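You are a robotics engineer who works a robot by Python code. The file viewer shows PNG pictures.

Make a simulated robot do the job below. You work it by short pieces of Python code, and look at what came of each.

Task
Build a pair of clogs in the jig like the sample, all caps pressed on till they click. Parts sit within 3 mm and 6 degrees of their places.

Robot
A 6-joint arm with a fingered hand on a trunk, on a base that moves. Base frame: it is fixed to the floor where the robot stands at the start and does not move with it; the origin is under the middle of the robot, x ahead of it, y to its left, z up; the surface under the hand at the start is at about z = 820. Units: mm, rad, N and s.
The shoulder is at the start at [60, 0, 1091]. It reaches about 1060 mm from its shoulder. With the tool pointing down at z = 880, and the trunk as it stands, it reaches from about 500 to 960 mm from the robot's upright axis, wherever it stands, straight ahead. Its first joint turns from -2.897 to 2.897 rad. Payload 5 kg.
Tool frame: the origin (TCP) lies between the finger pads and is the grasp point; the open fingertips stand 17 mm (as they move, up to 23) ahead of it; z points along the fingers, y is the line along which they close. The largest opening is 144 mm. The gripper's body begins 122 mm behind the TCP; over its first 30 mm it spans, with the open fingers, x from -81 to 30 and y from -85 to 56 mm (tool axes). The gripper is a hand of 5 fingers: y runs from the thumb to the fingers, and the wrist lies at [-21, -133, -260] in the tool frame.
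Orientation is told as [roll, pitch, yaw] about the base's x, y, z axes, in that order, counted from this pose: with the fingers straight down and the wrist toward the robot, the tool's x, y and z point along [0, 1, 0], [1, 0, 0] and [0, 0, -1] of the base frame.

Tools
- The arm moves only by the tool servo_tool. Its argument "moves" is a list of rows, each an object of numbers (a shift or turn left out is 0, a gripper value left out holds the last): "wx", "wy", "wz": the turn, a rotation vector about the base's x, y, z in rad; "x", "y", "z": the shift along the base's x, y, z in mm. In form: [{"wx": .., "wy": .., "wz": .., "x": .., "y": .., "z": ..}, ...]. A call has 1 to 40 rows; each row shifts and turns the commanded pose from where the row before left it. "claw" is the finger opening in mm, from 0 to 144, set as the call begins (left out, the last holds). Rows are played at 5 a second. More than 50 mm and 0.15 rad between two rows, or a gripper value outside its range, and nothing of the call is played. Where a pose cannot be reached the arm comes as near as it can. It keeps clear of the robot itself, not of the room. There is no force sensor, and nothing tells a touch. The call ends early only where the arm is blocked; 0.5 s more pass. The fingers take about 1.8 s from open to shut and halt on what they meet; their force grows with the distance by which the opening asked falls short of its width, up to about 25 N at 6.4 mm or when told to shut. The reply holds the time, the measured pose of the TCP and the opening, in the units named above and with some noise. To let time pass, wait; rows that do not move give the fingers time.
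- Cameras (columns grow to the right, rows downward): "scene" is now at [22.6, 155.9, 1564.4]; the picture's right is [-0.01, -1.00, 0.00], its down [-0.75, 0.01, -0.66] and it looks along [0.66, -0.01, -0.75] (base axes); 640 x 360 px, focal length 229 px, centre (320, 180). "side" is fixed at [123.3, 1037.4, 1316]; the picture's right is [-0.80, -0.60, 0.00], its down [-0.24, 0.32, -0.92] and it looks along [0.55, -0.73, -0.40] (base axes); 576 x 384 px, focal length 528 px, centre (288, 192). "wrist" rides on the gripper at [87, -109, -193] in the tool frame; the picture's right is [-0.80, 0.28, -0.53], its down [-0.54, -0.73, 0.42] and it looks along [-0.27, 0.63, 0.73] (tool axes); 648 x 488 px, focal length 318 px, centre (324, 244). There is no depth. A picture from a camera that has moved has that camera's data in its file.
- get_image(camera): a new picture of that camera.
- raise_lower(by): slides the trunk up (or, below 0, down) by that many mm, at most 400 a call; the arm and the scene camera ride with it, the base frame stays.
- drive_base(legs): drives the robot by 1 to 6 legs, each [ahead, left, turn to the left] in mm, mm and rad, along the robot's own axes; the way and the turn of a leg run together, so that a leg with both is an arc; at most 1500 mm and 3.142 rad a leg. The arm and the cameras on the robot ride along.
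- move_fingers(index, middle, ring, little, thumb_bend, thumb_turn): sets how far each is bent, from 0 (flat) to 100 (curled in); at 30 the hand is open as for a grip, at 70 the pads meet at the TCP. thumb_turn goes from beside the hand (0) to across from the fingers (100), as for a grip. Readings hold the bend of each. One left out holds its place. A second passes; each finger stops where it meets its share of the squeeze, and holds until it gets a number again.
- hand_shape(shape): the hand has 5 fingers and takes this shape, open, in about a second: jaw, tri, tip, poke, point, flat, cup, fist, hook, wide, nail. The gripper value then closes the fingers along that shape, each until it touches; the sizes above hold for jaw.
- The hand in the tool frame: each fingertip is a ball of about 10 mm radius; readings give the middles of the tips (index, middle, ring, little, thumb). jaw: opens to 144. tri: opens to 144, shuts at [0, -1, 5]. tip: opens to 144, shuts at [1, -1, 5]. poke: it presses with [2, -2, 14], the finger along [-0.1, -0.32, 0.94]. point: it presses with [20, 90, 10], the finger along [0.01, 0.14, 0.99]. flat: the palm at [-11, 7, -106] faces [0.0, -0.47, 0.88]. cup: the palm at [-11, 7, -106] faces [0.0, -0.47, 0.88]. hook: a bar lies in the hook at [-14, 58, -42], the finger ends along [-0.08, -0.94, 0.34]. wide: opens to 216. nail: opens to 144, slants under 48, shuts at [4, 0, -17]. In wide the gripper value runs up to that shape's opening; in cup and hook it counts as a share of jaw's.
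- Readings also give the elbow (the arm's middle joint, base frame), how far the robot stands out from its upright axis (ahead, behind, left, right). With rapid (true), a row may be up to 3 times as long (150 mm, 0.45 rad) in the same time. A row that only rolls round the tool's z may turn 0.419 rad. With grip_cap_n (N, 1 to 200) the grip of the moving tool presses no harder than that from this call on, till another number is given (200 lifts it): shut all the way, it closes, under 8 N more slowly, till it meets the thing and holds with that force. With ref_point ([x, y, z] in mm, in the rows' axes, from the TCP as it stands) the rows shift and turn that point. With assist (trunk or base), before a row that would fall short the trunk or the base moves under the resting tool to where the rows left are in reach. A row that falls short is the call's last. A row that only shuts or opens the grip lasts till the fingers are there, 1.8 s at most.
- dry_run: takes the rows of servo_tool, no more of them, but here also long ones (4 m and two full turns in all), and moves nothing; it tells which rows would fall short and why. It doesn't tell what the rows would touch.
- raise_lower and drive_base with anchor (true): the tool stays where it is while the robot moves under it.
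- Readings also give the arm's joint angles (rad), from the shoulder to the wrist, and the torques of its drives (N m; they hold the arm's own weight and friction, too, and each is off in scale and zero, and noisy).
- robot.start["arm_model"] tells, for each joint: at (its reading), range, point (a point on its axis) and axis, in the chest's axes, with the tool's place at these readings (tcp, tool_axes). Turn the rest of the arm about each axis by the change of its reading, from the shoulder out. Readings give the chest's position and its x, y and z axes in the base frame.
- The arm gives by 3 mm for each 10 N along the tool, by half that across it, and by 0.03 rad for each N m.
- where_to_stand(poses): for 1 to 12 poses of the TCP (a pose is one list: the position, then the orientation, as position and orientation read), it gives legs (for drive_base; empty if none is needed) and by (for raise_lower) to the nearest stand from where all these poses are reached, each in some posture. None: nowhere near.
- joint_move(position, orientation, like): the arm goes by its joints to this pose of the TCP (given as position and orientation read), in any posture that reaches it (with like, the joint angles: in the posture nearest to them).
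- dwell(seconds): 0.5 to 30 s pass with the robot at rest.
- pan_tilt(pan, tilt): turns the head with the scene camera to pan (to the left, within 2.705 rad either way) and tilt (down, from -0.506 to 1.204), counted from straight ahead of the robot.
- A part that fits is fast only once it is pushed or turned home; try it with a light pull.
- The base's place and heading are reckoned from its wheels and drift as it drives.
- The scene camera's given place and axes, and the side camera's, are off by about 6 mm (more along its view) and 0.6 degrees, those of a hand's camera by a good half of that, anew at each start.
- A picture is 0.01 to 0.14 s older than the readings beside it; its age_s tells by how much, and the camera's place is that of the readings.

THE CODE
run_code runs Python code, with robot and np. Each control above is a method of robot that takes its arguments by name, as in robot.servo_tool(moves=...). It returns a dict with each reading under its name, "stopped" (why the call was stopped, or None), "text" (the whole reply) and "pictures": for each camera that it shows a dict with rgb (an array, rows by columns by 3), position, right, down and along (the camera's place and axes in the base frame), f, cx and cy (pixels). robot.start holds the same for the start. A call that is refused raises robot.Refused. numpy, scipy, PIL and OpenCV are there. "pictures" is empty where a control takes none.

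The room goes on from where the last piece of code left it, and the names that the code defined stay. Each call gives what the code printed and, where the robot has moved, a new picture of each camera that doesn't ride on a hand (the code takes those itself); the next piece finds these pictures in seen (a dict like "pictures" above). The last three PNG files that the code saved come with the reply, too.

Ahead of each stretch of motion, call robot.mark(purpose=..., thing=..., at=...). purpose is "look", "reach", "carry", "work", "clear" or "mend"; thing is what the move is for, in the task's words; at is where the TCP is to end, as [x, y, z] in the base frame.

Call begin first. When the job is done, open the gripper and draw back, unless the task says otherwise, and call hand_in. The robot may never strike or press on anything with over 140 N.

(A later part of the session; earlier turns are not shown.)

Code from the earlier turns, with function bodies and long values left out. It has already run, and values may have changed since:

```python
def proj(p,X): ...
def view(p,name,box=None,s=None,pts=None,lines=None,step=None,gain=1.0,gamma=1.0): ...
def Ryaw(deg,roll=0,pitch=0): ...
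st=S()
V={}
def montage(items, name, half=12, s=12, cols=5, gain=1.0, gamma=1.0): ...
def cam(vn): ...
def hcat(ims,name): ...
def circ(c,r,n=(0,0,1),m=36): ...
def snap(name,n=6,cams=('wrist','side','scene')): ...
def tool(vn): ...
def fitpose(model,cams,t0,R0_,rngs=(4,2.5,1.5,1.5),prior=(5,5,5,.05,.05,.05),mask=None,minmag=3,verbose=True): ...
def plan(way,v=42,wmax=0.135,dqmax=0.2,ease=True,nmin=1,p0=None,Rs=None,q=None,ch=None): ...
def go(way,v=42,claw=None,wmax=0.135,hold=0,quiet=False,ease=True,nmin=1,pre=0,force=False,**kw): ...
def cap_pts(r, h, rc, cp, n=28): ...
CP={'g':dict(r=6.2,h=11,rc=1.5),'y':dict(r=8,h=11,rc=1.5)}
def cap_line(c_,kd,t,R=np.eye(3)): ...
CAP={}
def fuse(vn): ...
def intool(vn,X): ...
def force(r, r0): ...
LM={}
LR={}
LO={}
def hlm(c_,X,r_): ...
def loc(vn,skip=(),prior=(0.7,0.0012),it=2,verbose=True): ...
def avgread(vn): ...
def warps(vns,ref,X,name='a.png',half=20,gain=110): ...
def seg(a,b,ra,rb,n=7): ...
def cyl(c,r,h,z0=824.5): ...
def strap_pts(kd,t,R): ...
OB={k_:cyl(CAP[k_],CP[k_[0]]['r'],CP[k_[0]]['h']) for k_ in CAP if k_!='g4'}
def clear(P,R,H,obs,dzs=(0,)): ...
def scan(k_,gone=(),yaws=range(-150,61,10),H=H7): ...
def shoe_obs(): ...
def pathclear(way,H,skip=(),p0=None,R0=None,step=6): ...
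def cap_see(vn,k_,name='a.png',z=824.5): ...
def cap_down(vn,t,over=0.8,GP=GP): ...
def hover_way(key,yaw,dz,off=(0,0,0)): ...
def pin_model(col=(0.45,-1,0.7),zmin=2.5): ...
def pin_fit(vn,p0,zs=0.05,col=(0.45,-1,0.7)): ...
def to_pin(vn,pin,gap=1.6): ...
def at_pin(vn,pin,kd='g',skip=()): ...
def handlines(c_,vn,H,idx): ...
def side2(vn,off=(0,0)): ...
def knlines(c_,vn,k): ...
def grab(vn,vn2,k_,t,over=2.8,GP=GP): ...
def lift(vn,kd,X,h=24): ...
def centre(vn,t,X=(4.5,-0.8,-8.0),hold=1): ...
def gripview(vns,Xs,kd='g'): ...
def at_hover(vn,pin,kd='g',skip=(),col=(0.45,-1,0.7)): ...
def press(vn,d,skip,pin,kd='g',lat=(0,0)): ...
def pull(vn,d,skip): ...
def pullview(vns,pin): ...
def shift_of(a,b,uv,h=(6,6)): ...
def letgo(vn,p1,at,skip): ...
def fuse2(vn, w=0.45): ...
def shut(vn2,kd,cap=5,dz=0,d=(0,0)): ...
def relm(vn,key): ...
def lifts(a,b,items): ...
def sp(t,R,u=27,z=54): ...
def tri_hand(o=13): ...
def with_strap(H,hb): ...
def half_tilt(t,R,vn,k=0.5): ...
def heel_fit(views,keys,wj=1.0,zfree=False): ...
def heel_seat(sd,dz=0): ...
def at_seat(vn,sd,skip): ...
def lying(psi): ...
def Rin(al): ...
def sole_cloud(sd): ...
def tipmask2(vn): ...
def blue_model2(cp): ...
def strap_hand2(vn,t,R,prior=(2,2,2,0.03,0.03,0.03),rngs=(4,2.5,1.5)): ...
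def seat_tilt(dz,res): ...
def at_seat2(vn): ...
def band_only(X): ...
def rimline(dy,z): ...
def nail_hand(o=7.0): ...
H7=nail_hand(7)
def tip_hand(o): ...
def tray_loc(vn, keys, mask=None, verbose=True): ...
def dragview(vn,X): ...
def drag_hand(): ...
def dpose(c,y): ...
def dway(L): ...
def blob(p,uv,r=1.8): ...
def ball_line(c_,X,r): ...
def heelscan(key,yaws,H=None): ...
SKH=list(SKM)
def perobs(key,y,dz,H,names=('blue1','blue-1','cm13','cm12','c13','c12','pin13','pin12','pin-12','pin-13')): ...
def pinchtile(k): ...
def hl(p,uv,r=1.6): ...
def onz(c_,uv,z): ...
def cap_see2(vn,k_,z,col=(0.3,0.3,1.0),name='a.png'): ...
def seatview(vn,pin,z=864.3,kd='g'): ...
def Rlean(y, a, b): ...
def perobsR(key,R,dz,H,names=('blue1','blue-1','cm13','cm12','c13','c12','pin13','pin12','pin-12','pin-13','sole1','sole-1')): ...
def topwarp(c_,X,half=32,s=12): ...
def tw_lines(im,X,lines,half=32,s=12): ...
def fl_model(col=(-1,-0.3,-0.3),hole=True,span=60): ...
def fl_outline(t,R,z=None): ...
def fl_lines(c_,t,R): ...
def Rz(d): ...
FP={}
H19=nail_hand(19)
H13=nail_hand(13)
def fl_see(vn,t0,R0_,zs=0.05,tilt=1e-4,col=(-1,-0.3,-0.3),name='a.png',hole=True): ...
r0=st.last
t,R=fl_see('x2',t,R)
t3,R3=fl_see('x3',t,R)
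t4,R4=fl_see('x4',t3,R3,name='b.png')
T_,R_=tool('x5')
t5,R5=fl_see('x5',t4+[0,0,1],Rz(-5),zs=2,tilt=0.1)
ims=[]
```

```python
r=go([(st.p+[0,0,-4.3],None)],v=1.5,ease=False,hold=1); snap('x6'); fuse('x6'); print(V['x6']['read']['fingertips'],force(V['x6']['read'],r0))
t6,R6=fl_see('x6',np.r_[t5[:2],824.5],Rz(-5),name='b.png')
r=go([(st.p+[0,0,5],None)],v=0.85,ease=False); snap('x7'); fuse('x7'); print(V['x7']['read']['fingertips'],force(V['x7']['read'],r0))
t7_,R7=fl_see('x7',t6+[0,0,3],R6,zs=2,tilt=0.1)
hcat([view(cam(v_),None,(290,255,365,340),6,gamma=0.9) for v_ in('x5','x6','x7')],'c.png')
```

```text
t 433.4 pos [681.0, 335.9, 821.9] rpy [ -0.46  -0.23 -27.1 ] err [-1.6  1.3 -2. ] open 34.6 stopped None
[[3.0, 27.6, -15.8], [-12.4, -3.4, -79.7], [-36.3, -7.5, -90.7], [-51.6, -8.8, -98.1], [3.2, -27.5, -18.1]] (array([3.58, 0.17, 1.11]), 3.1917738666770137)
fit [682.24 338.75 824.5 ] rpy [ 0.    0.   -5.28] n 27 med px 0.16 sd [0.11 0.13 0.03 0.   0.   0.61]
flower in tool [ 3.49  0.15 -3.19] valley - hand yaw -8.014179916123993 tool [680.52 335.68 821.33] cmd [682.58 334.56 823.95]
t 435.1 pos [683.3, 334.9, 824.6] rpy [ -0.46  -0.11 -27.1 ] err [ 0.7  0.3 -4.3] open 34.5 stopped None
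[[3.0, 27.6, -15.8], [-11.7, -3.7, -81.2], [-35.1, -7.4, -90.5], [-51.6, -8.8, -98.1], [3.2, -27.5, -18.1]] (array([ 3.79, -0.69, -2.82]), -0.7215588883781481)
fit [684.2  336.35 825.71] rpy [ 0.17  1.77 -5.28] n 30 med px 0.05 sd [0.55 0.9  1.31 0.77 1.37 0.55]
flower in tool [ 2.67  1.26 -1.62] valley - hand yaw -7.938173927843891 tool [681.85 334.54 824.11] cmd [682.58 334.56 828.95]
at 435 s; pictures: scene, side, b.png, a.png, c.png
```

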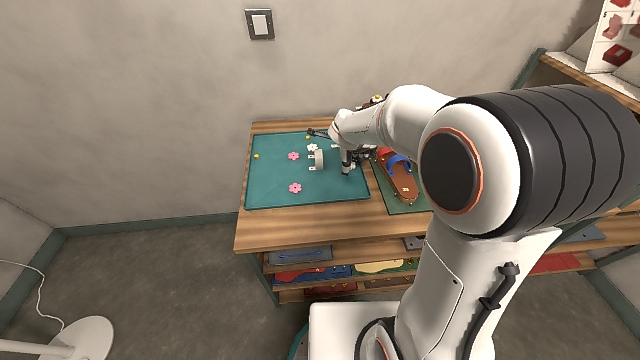

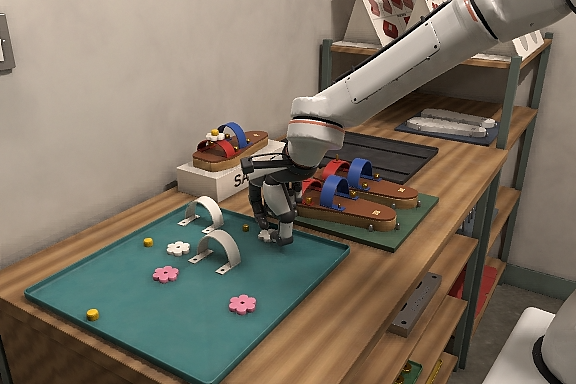

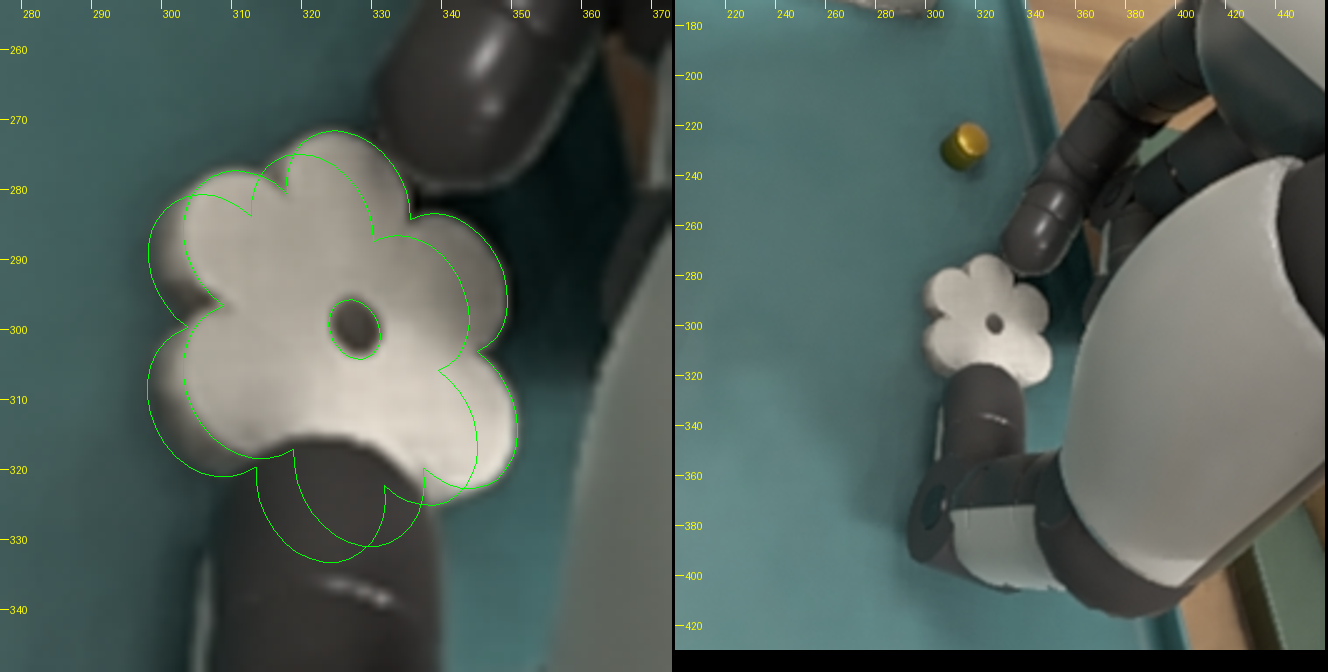

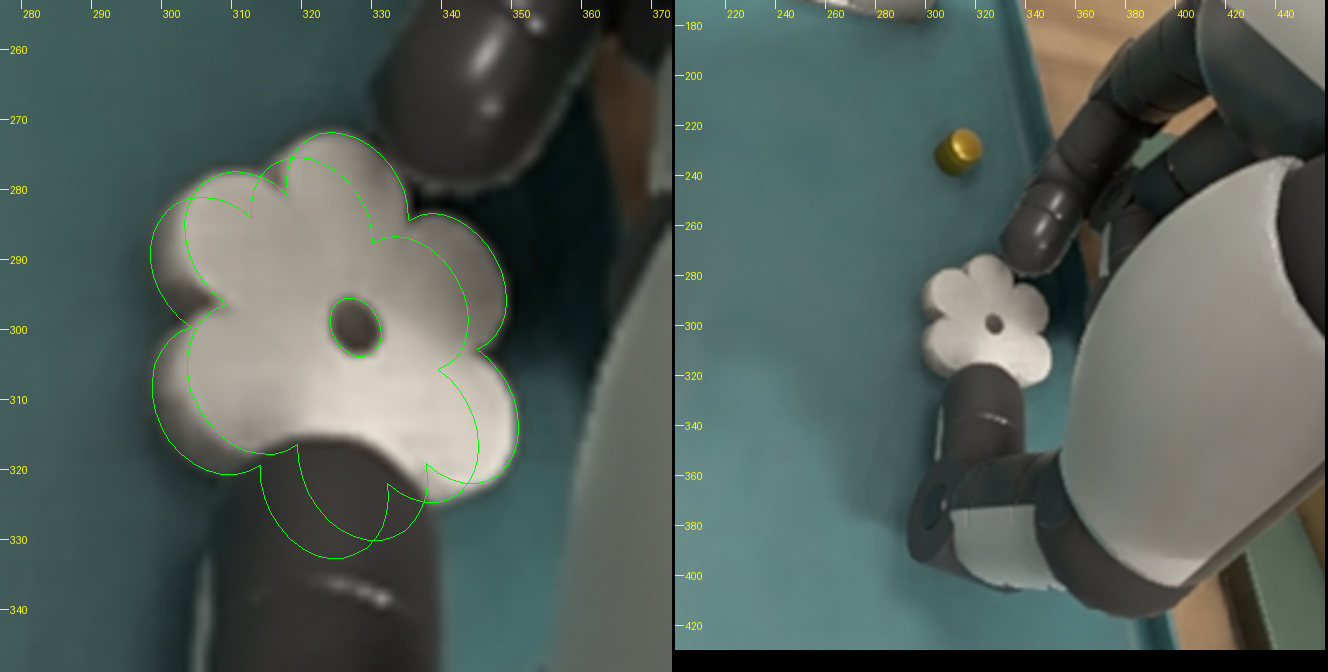

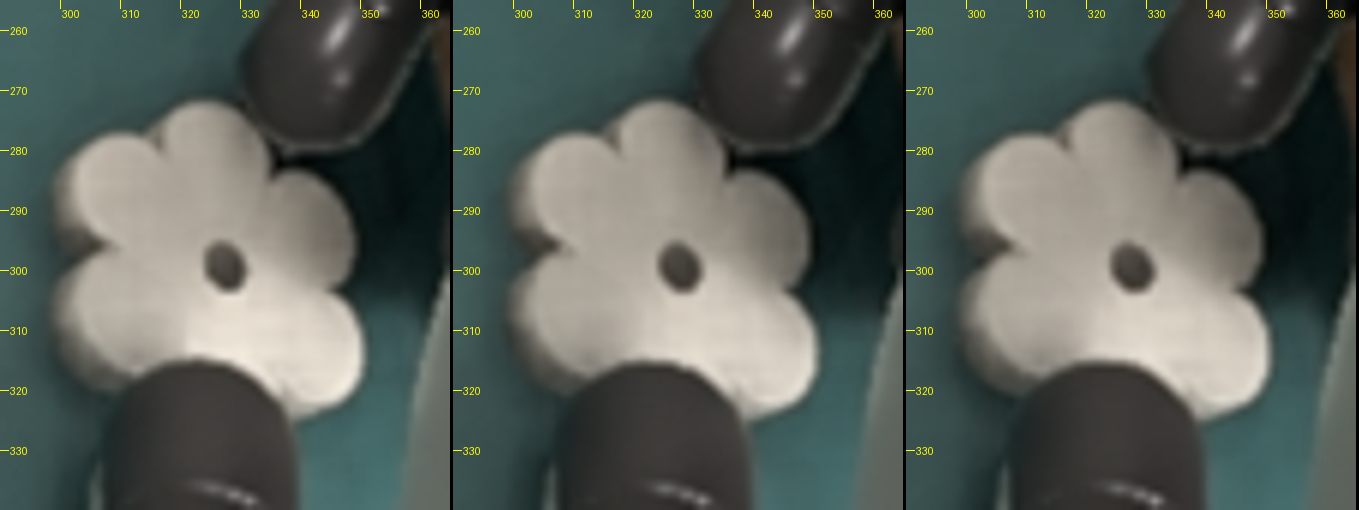

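```python
Xf=np.array([3.5,0.15,-3.2]); dyf=-8.0
CP['tpin']=dict(r=2.15,h=17.3,rc=2.1)
def tpin_model(col=(0.2,-1,0.2),zmin=4):
    return lambda cp:[(X,n3,t3,col,1.0) for X,n3,t3 in cap_pts(2.15,17.3,2.1,cp,40) if X[2]>zmin]
def boss_model(col=(0,0,0)):
    return None
for s,vs in((-1,['w13v','v12','v7','w6v']),(1,['w13v','v12','v7','w6v'])):
    ims=[]
    t,_=fitpose(tpin_model(),[cam(v_) for v_ in vs],np.r_[LM[('t',s)][:2],895.4],np.eye(3),prior=(3,3,0.05,1e-4,1e-4,1e-4),rngs=(3,2,1.2),minmag=1.5)
    for v_ in vs:
        t1,_=fitpose(tpin_model(),[cam(v_)],t,np.eye(3),prior=(3,3,0.05,1e-4,1e-4,1e-4),rngs=(2,1.2),minmag=1.5,verbose=False); print(v_,t1)
        c_=cam(v_); uv=proj(c_,t+[0,0,6]); ims.append(view(c_,None,(uv[0]-22,uv[1]-22,uv[0]+22,uv[1]+22),7.7,gamma=0.8,lines=[cap_line(c_,'tpin',t),proj(c_,circ(t,9,m=37))]))
    hcat(ims,'a.png' if s<0 else 'b.png'); LM[('t',s)]=np.r_[t[:2],910.7]
for s in(-1,1):
    R=Ryaw(-54.7-dyf); P=np.r_[LM[('t',s)][:2],895.4]-R@Xf
    print(s,P,{n:round(float(clear(P,R,H19,{n:OB[n]})[0]),1) for n in OB if clear(P,R,H19,{n:OB[n]})[0]<20})
```

```text
fit [709.49  60.34 895.4 ] rpy [-0.  0. -0.] n 96 med px 0.39 sd [0.06 0.09 0.03 0.   0.   0.  ]
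w13v [709.3   59.75 895.4 ]
v12 [709.48  60.53 895.4 ]
v7 [709.41  60.38 895.4 ]
w6v [709.09  59.8  895.4 ]
fit [700.68 194.22 895.4 ] rpy [-0.  0. -0.] n 89 med px 0.43 sd [0.05 0.05 0.02 0.   0.   0.  ]
w13v [701.16 194.28 895.4 ]
v12 [700.82 194.12 895.4 ]
v7 [701.44 193.91 895.4 ]
w6v [701.15 193.63 895.4 ]
-1 [706.84  58.05 892.2 ] {'red-1': 10.1, 'blue-1': 10.5}
1 [698.03 191.93 892.2 ] {'red1': 11.2, 'blue1': 19.3}
at 435 s; pictures: a.png, b.png
```

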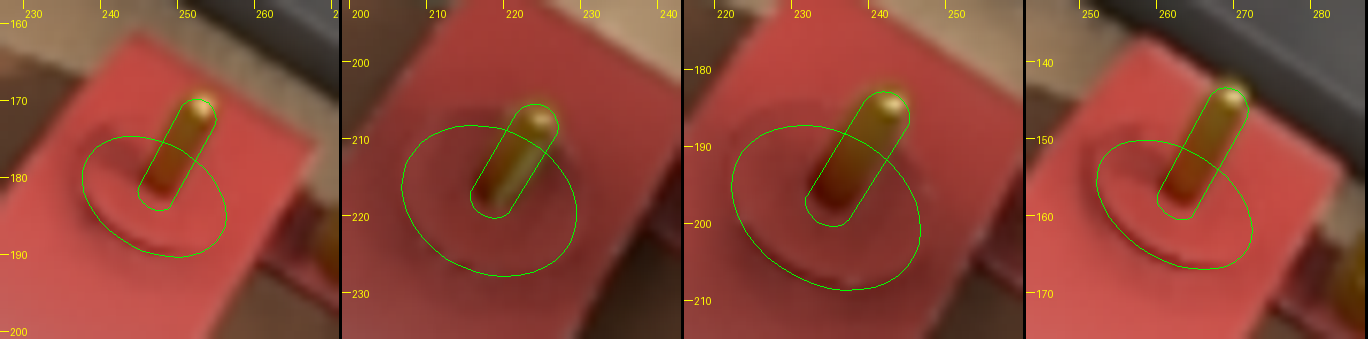

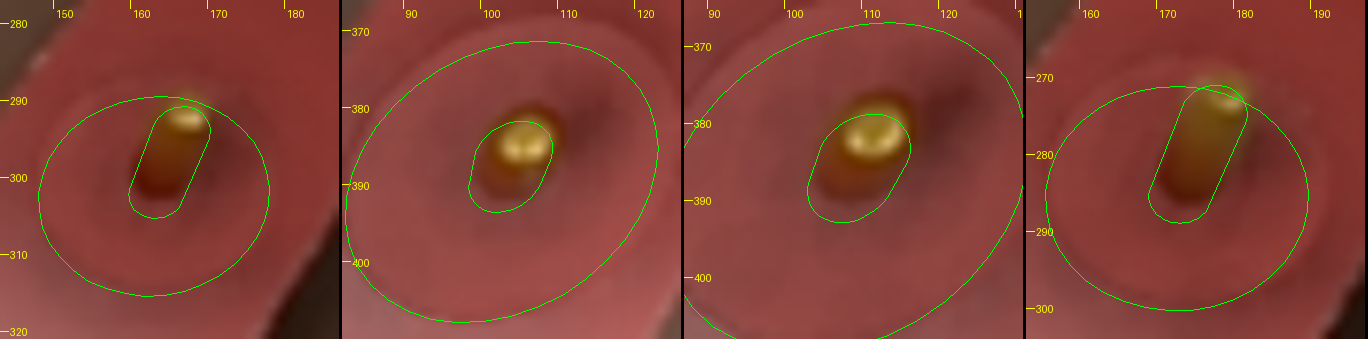

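```python
LM[('t',1)]=np.array([700.4,193.0,910.7]); LM[('t',-1)]=np.array([709.4,59.4,910.7]); OB.pop('fw2',None)
r=go([(st.p+[0,0,22],None)],v=5.5,ease=False); snap('x8'); fuse('x8'); print(V['x8']['read']['fingertips'])
hcat([view(cam(v_),None,(290,255,365,340),6,gamma=0.9) for v_ in('x6','x7','x8')],'c.png')
```

```text
t 436.3 pos [682.8, 336.7, 847.7] rpy [ -0.46  -0.11 -27.1 ] err [ 0.2  2.1 -3.2] open 34.5 stopped None
[[3.0, 27.6, -15.8], [-11.7, -3.7, -81.2], [-35.1, -7.4, -90.5], [-51.6, -8.8, -98.1], [3.2, -27.5, -18.1]]
at 436 s; pictures: scene, side, c.png
```

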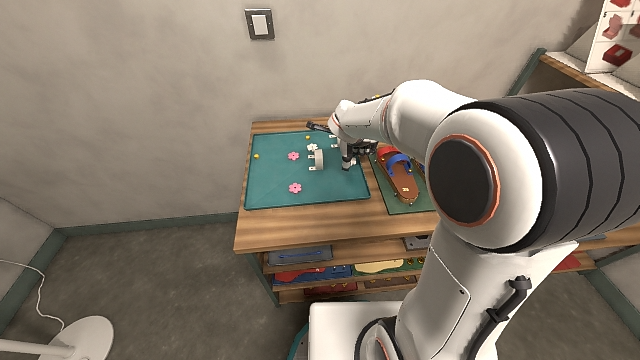

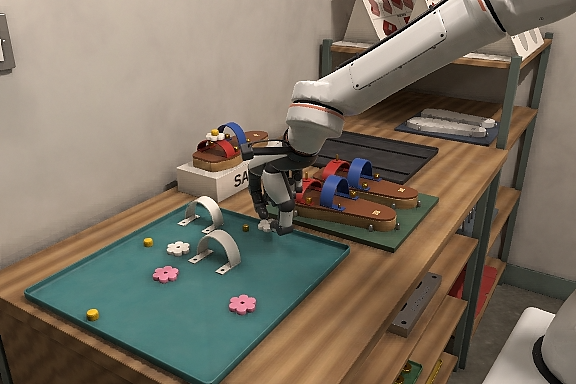

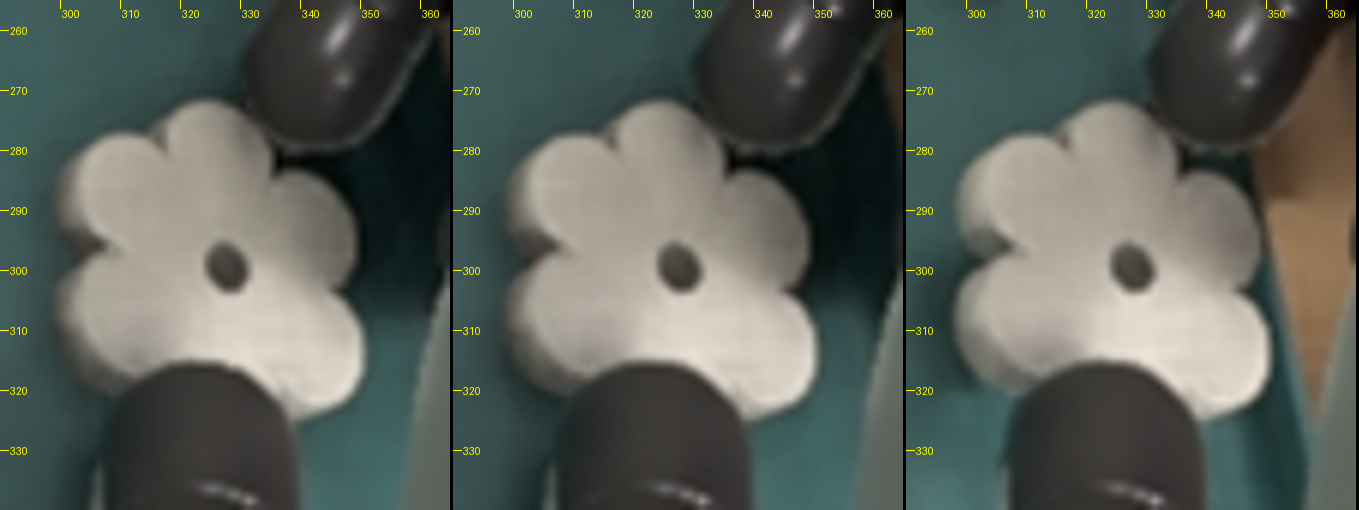

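```python
key=('t',-1); Rh=Ryaw(-54.7-dyf); Ph=LM[key]+[0,0,2+37]-Rh@Xf+[0.5,-1.2,3.2]
w=[(st.p+[0,-4,45],None),(st.p+[4,-45,90],Ryaw(-31)),(Ph+[-2,30,2],Rh),(Ph,Rh)]
print(pathclear(w,H13),plan(w,[16,24,30,14])[3])
go(w,v=[16,24,30,14],wmax=0.11,hold=1)
SK=SKH+[('j',1,'ho')]
snap('x9',n=10); loc('x9',skip=SK); print(list(LO['x9']),V['x9']['read']['opening'])
def tpinview(vn,key,name='a.png',fl=None):
    c_=cam(vn); t=np.r_[LM[key][:2],895.4]; uv=proj(c_,t+[0,0,10])
    a=view(c_,None,(uv[0]-18,uv[1]-18,uv[0]+18,uv[1]+18),18,gamma=0.8,lines=[cap_line(c_,'tpin',t),proj(c_,circ(t,9,m=37))],step=5)
    b=view(c_,None,(200,190,440,430),2.7,gamma=0.8,lines=fl_lines(c_,*fl) if fl else None,pts=[LO[vn][k_] for k_ in LO[vn]]); hcat([a,b],name)
def flW(vn): T_,R_=tool(vn); return T_+R_@Xf, Rz(np.degrees(np.arctan2(R_[1,1],R_[0,1]))+dyf+30)
tpinview('x9',key,fl=flW('x9')); print(flW('x9')[0]-LM[key]-[0,0,2])
```

```text
[(np.float64(30.0), 'rim'), (np.float64(68.9), 'rim'), (np.float64(44.7), 'red1'), (np.float64(49.3), 'red-1')] {'n': 16, 'err': np.float64(0.0), 'q6': np.float64(0.66), 'marg': np.float64(0.52), 'q': array([ 0.31,  0.19,  1.7 , -0.67,  0.83,  0.54])}
t 439.7 pos [706.2, 57.8, 946.4] rpy [ -0.34   0.29 -46.87] err [-1.   1.9 -3.3] open 34.5 stopped None
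loc x9 4 [-0.7  -0.09 -0.32 -0.02  0.02  0.02] rms 0.47 [(('j', 1, 'toe'), [0.3, 1.1])]
[('j', 1, 'toe'), ('j', 1, 'fi'), ('j', -1, 'toe'), ('j', -1, 'fi')] 34.5
[-1.24 -0.38 35.41]
at 440 s; pictures: scene, side, a.png
```

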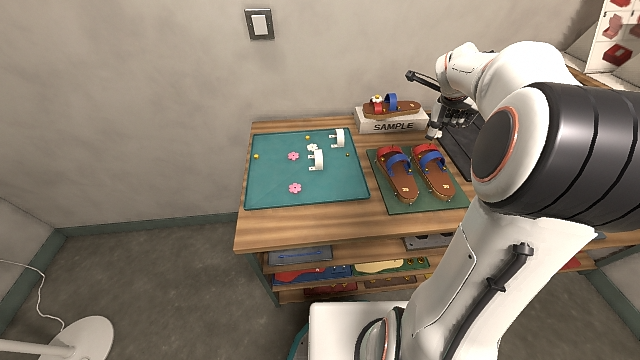

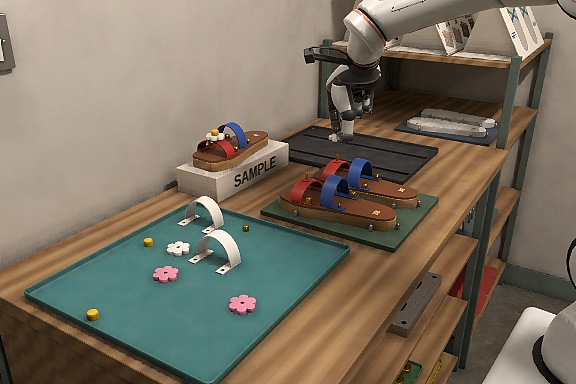

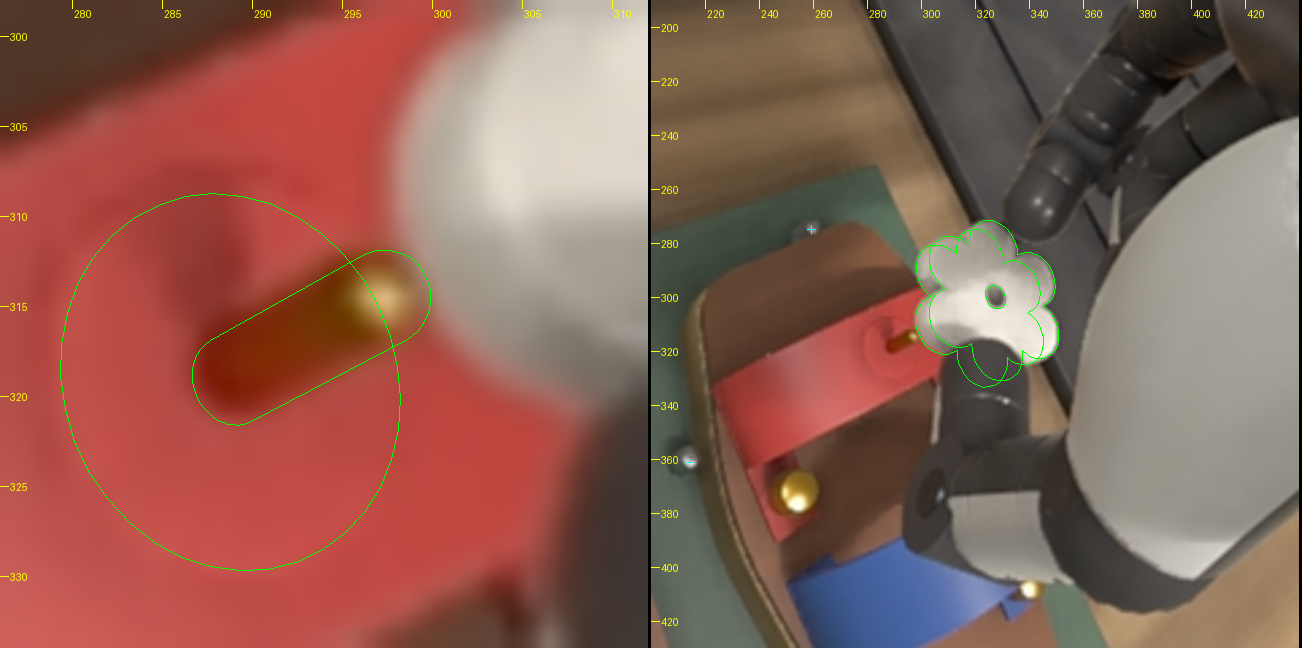

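```python
LM[key]=np.array([710.0,59.5,910.7]); pin=LM[key].copy(); r0=st.last
d=pin+[0,0,2+2.5]-flW('x9')[0]; print(d); d[:2]*=0.85
go([(st.p+[d[0],d[1],d[2]*0.5],None),(st.p+d,None)],v=9,hold=1)
snap('x10',n=10); loc('x10',skip=SK); print(list(LO['x10']),flW('x10')[0]-pin-[0,0,2])
for k_ in LO['x10']: 
    if k_ in LO['x9']: print(k_,*[np.round(LO[v_][k_]-proj(cam(v_),hlm(cam(v_),LM[k_],LR[k_])),2) for v_ in('x9','x10')])
warps(['x9','x10'],'x9',np.r_[LM[('p',-1,0)][:2]+[14,-4],880.],'b.png',half=40)
c_=cam('x10'); t=np.r_[pin[:2],895.4]; a=view(c_,None,(285,260,365,340),8,gamma=0.8,lines=fl_lines(c_,*flW('x10'))+[cap_line(c_,'tpin',t)])
sv=side2('x10',(0.9,0)); uv=proj(sv,pin); b=view(sv,None,(uv[0]-16,uv[1]-16,uv[0]+16,uv[1]+16),20,gamma=0.8,lines=fl_lines(sv,*flW('x10'))+[cap_line(sv,'tpin',t)],step=5); hcat([a,b],'a.png')
```

```text
[  1.84   0.48 -32.91]
t 441.0 pos [706.8, 57.2, 913.7] rpy [ -0.46   0.06 -46.81] err [-2.   0.9 -3.1] open 34.5 stopped None
loc x10 4 [ 0.62 -0.37 -0.73 -0.03 -0.02  0.04] rms 0.69 [(('j', 1, 'toe'), [0.4, 1.7])]
[('j', 1, 'toe'), ('j', 1, 'fi'), ('j', -1, 'toe'), ('j', -1, 'fi')] [-0.49 -0.51  2.47]
('j', 1, 'toe') [-0.35 -1.09] [-0.44 -1.7 ]
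('j', 1, 'fi') [ 0.3  -0.04] [0.47 0.3 ]
('j', -1, 'toe') [-0.14  0.56] [-0.04  0.62]
('j', -1, 'fi') [0.17 0.1 ] [0.13 0.  ]
at 441 s; pictures: scene, side, b.png, a.png
```

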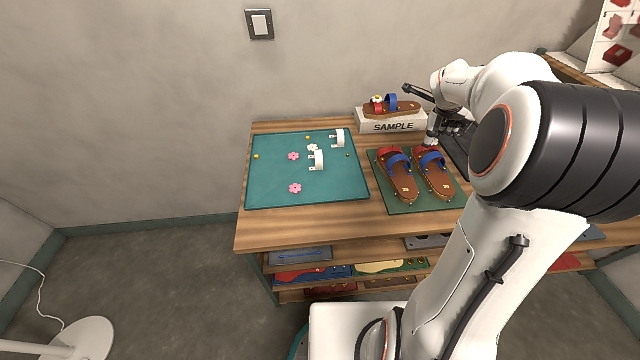

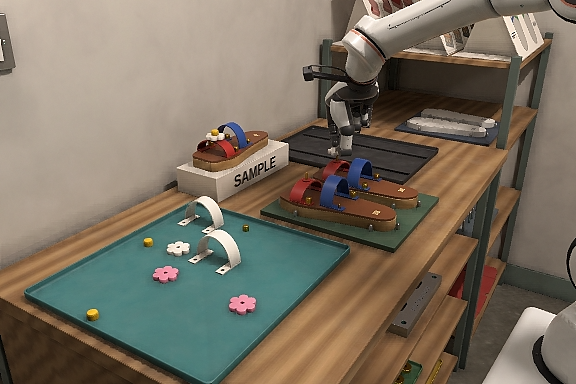

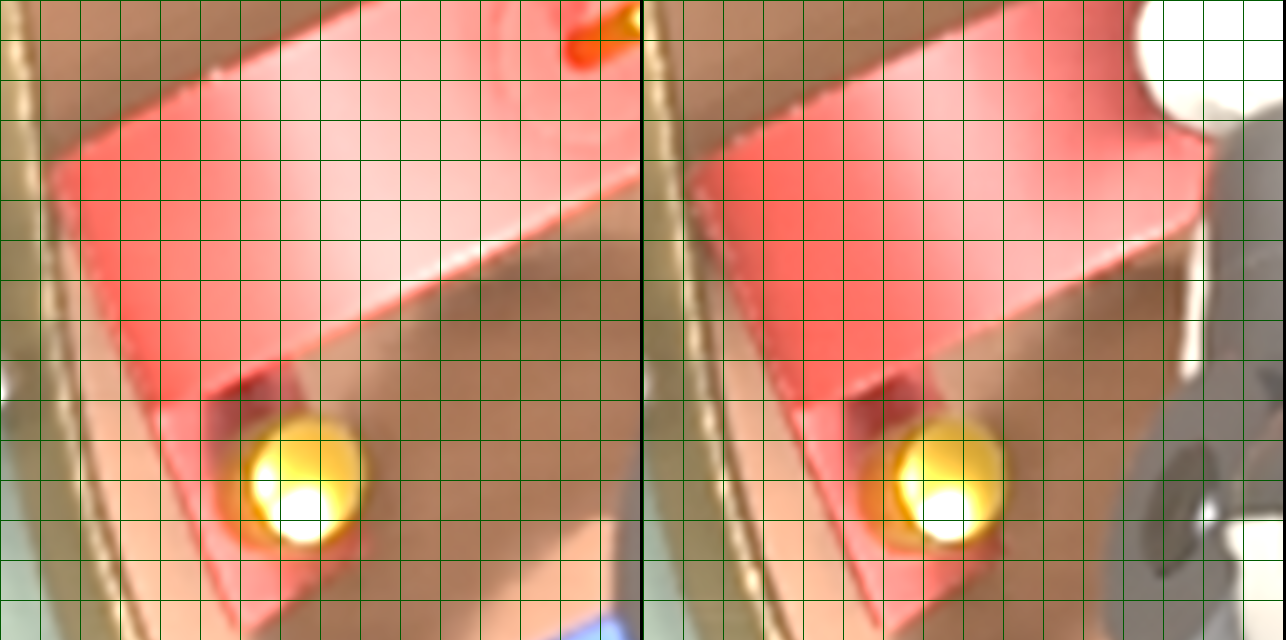

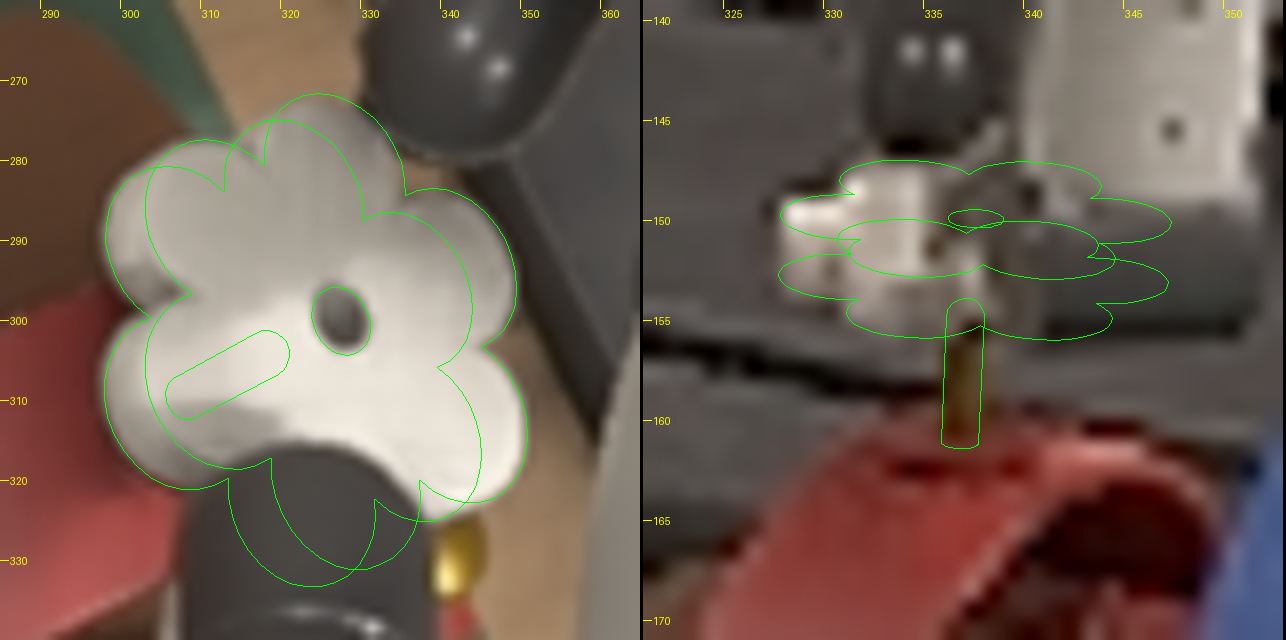

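```python
p1=st.p+[0.55,0.45,-1.2]
r=go([(p1,None),(p1+[0,0,-7.5],None)],v=[1.4,2.5],ease=False,hold=1)
snap('x11'); loc('x11',skip=SK); print(flW('x11')[0]-pin-[0,0,2],force(V['x11']['read'],r0),V['x11']['read']['opening'])
hcat([view(cam(v_),None,(285,260,365,340),8,gamma=0.8,lines=fl_lines(cam(v_),*flW(v_))[:1]) for v_ in('x10','x11')],'a.png')
```

```text
t 442.1 pos [708.3, 58.1, 905.6] rpy [ -0.46   0.06 -46.81] err [-1.1  1.3 -2.5] open 34.5 stopped None
loc x11 3 [-0.37  0.64  0.22  0.01  0.01 -0.01] rms 0.14 []
[ 0.11  0.89 -5.24] (array([ 1.47, -0.6 , -0.99]), -0.3856244966378838) 34.5
at 442 s; pictures: scene, side, a.png
```

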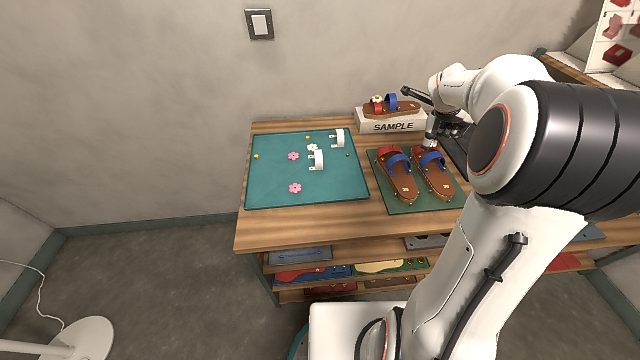

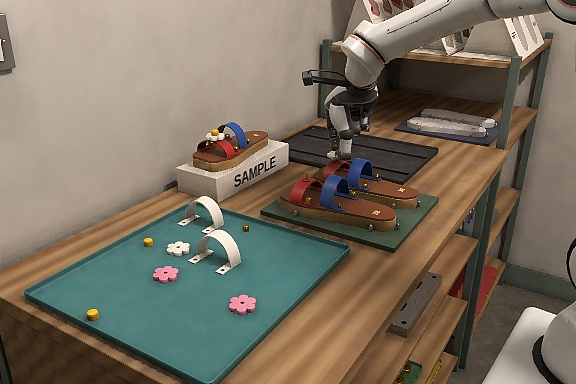

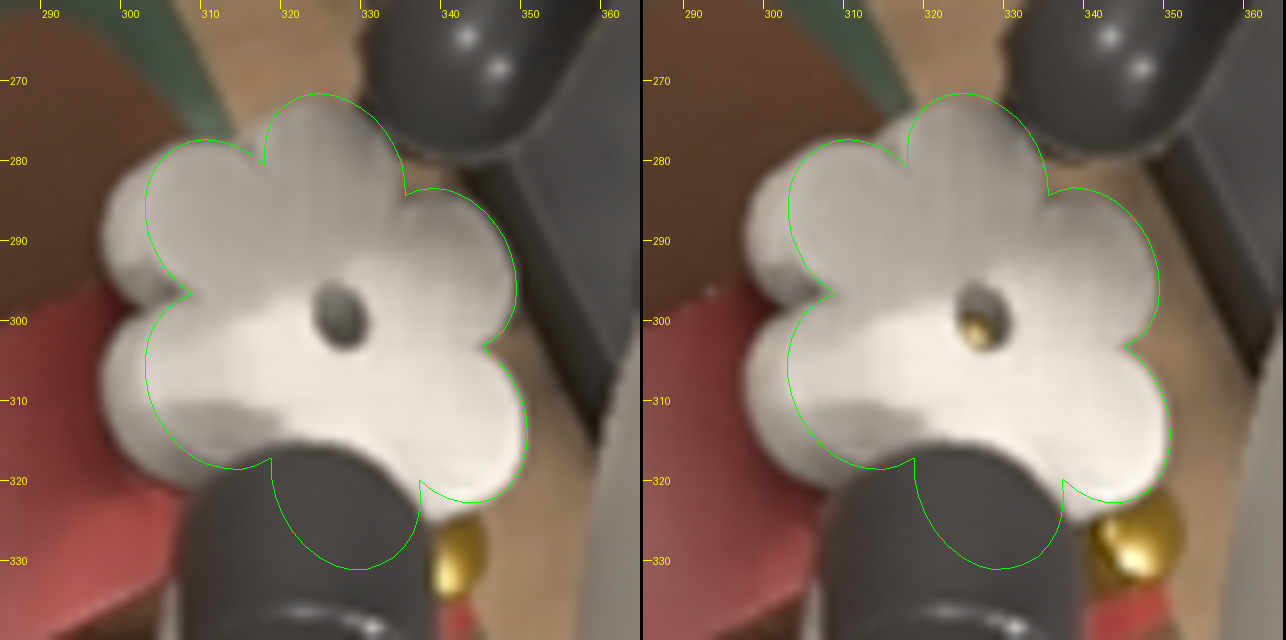

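```python
r=go([(st.p+[0,-0.2,-9],None),(st.p+[0,-0.2,-12.9],None)],v=[4.5,2],ease=False,hold=1)
snap('x12'); loc('x12',skip=SK); print(flW('x12')[0],force(V['x12']['read'],r0),V['x12']['read']['opening'])
t,R=fl_see('x12',*flW('x12'),zs=0.5,tilt=0.05,col=(-0.2,-1,-1),hole=False)
```

```text
t 443.2 pos [709.3, 58.0, 895.6] rpy [ -0.34   0.   -46.64] err [-0.1  1.4  0.4] open 33.6 stopped None
loc x12 3 [-0.31  0.18  0.16 -0.    0.01 -0.02] rms 0.16 []
[711.03  59.72 897.33] (array([0.2 , 0.73, 4.87]), 4.858521331878012) 33.6
fit [711.29  58.9  894.69] rpy [  0.39   0.61 -25.98] n 29 med px 0.11 sd [0.27 0.98 1.27 0.95 1.07 0.59]
flower in tool [ 3.14  0.93 -0.56] valley - hand yaw -9.21512365301129 tool [708.36  57.42 894.14] cmd [709.36  56.57 895.19]
at 443 s; pictures: scene, side, a.png
```

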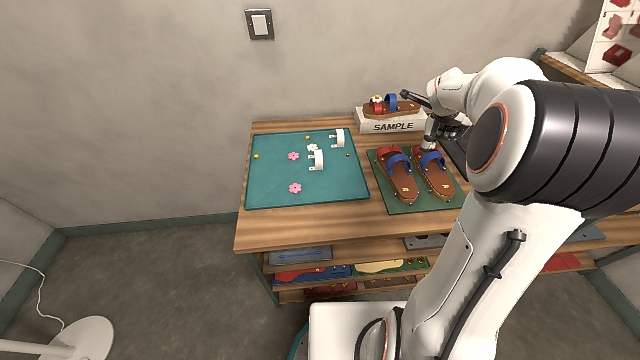

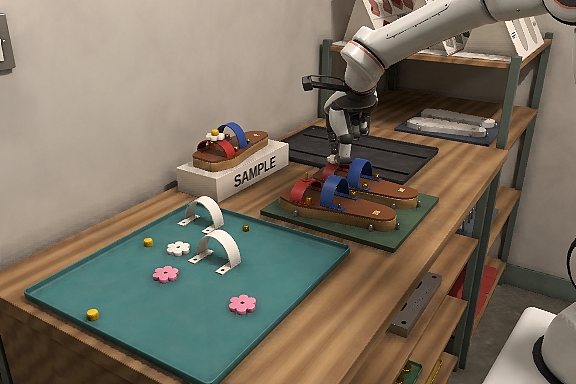

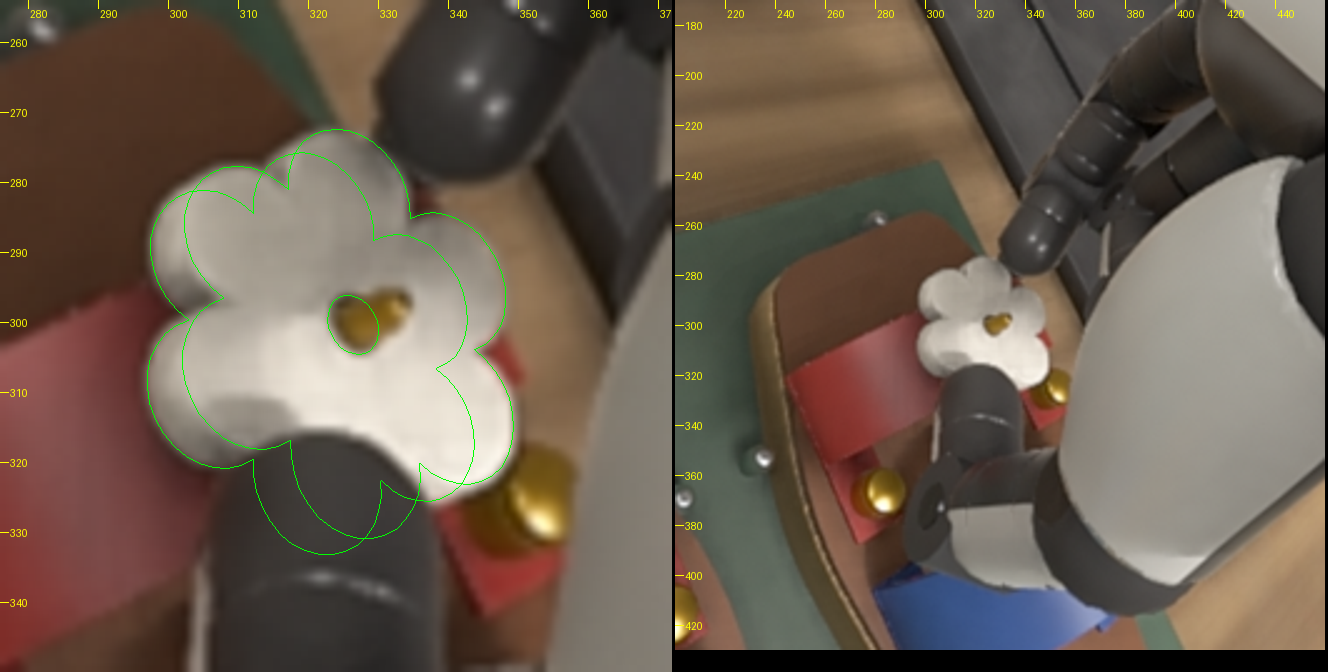

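```python
robot.mark(purpose='clear',thing='white flower',at=[706,62,940])
go([(st.p+[0,0,0.8],None)],v=2,ease=False,quiet=True)
r=robot.servo_tool(moves=[dict(x=0.0)],claw=46,grip_cap_n=25); st.last=r; print(r['opening'],r['time_s'])
go([(st.p+[0,0,16],None),(st.p+[-3,6,42],None)],v=[8,16])
snap('x13',n=10); loc('x13',skip=SK)
t,R=fl_see('x13',np.r_[pin[:2],895.4],Rz(-26),zs=0.5,tilt=0.05,col=(-0.2,-1,-1),hole=False)
FP['R']=(t,R)
scan('g6',(),range(-36,0,3))
```

```text
45.1 445.0
t 446.4 pos [705.6, 62.9, 935.1] rpy [ -0.4   -0.06 -46.75] err [-0.8  0.3 -2.9] open 45.1 stopped None
loc x13 4 [-0.48  0.07 -0.37 -0.01  0.02  0.01] rms 0.51 [(('j', 1, 'toe'), [0.3, 1.1])]
fit [710.96  59.59 895.4 ] rpy [  1.2    1.03 -26.02] n 42 med px 0.07 sd [0.09 0.18 0.24 0.48 0.71 0.43]
flower in tool [ 2.09  6.6  38.52] valley - hand yaw -9.24077399301406 tool [705.13  63.11 933.94] cmd [706.36  62.57 937.99]
g6  -36:1rim(m0.7,q6 0.8) -33:2rim(m0.7,q6 0.7) -30:3rim(m0.7,q6 0.7) -27:5rim(m0.7,q6 0.6) -24:6rim(m0.7,q6 0.6) -21:8rim(m0.7,q6 0.5) -18:10rim(m0.7,q6 0.5) -15:10w1(m0.7,q6 0.4) -12:7w1(m0.7,q6 0.4) -9:5w1(m0.6,q6 0.4) -6:3w1(m0.6,q6 0.4) -3:0w1(m0.7,q6 0.3)
at 446 s; pictures: scene, side, a.png
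```

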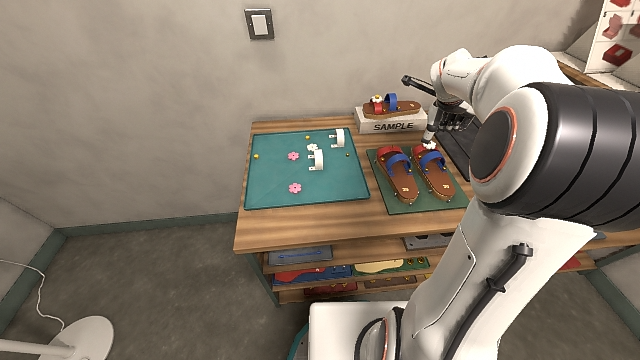

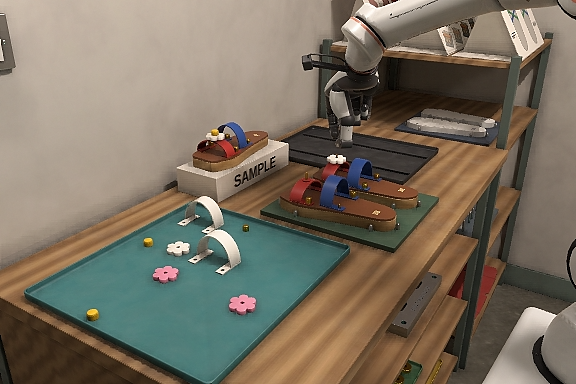

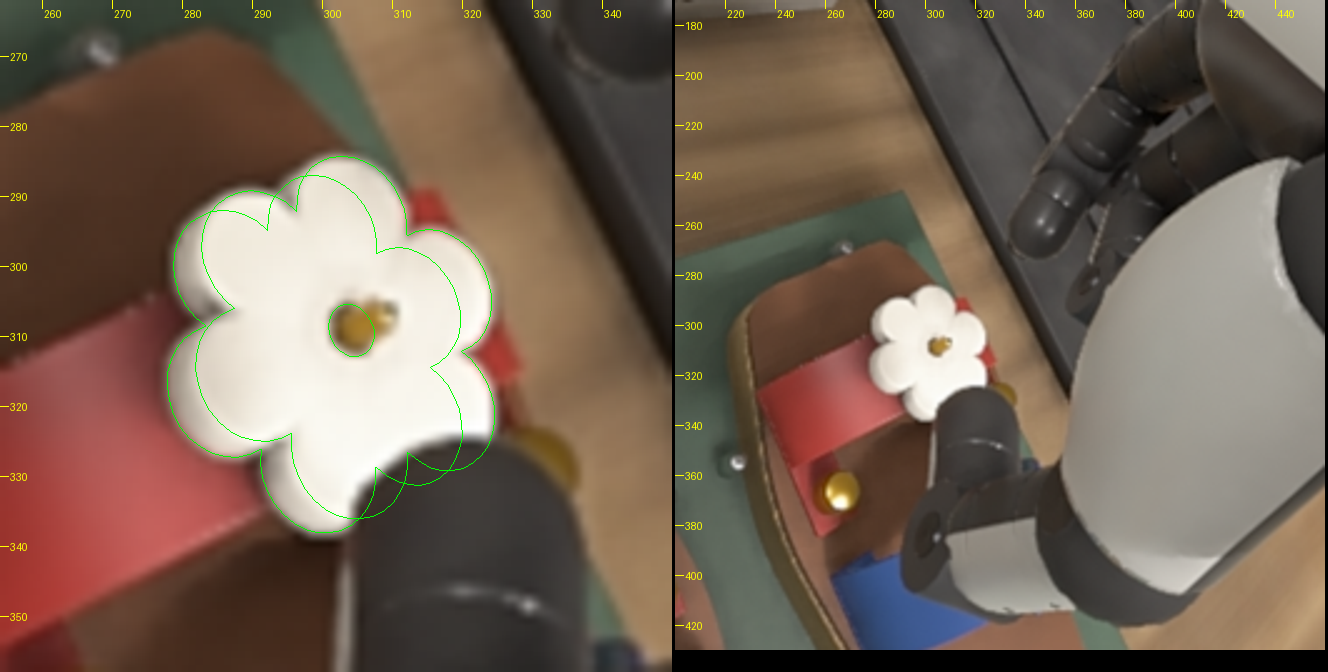

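```python
OB['flR']=np.vstack([fl_outline(*FP['R']),cyl(pin,12,7.2,895.4),cyl(pin,2.2,17.3,895.4)])
Rg=Ryaw(-22); Pg=CAP['g6']-Rg@np.array([4.2,-1.0,-8.0]); print(Pg)
offt=np.array([0,-0.8,3.0])
w=[(st.p+[6,50,2],Ryaw(-42)),(np.r_[Pg[:2]+[-5,-35],918],Ryaw(-25)),(np.r_[Pg[:2],885]+offt,Rg),(Pg+offt+[0,0,24],Rg)]
print(pathclear(w,H7),pathclear(w[:2],H19),plan(w,[30,42,24,12])[3])
robot.mark(purpose='reach',thing='gold cap',at=list(map(float,Pg)))
go(w,v=[30,42,24,12],hold=1,claw=22,grip_cap_n=25)
snap('y1v'); fuse2('y1v',0.2); t=cap_see('y1v','g6'); print(V['y1v']['read']['fingertips'])
montage([pinchtile(k)[:1]+((312,307),k) for k in ['s1','v2','w1v','y1v']],'b.png',half=16,s=10,cols=4,gamma=0.6)
```

```text
[742.05 336.43 816.5 ]
[(np.float64(33.7), 'flR'), (np.float64(29.8), 'red1'), (np.float64(48.6), 'w1'), (np.float64(18.5), 'g6')] [(np.float64(37.5), 'flR'), (np.float64(30.2), 'red1')] {'n': 13, 'err': np.float64(0.0), 'q6': np.float64(0.6), 'marg': np.float64(0.69), 'q': array([-0.14,  0.27,  1.88, -0.81,  0.6 ,  0.88])}
t 449.4 pos [739.9, 338.0, 839.4] rpy [ -0.46  -0.11 -21.94] err [-2.2  2.4 -4.1] open 22.1 stopped None
fit [742.54 340.64 824.5 ] rpy [ 0. -0.  0.] n 22 med px 0.1 sd [0.09 0.1  0.02 0.   0.   0.  ]
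cap [742.54 340.64 824.5 ] in tool [ 3.89  0.78 14.85] tool [740.39 337.42 839.37] cmd [742.05 335.63 843.5 ]
[[3.8, 21.2, -15.3], [-11.8, -6.2, -66.8], [-35.0, -10.2, -78.6], [-51.7, -10.2, -88.0], [3.2, -22.7, -18.5]]
at 449 s; pictures: scene, side, a.png, b.png
```

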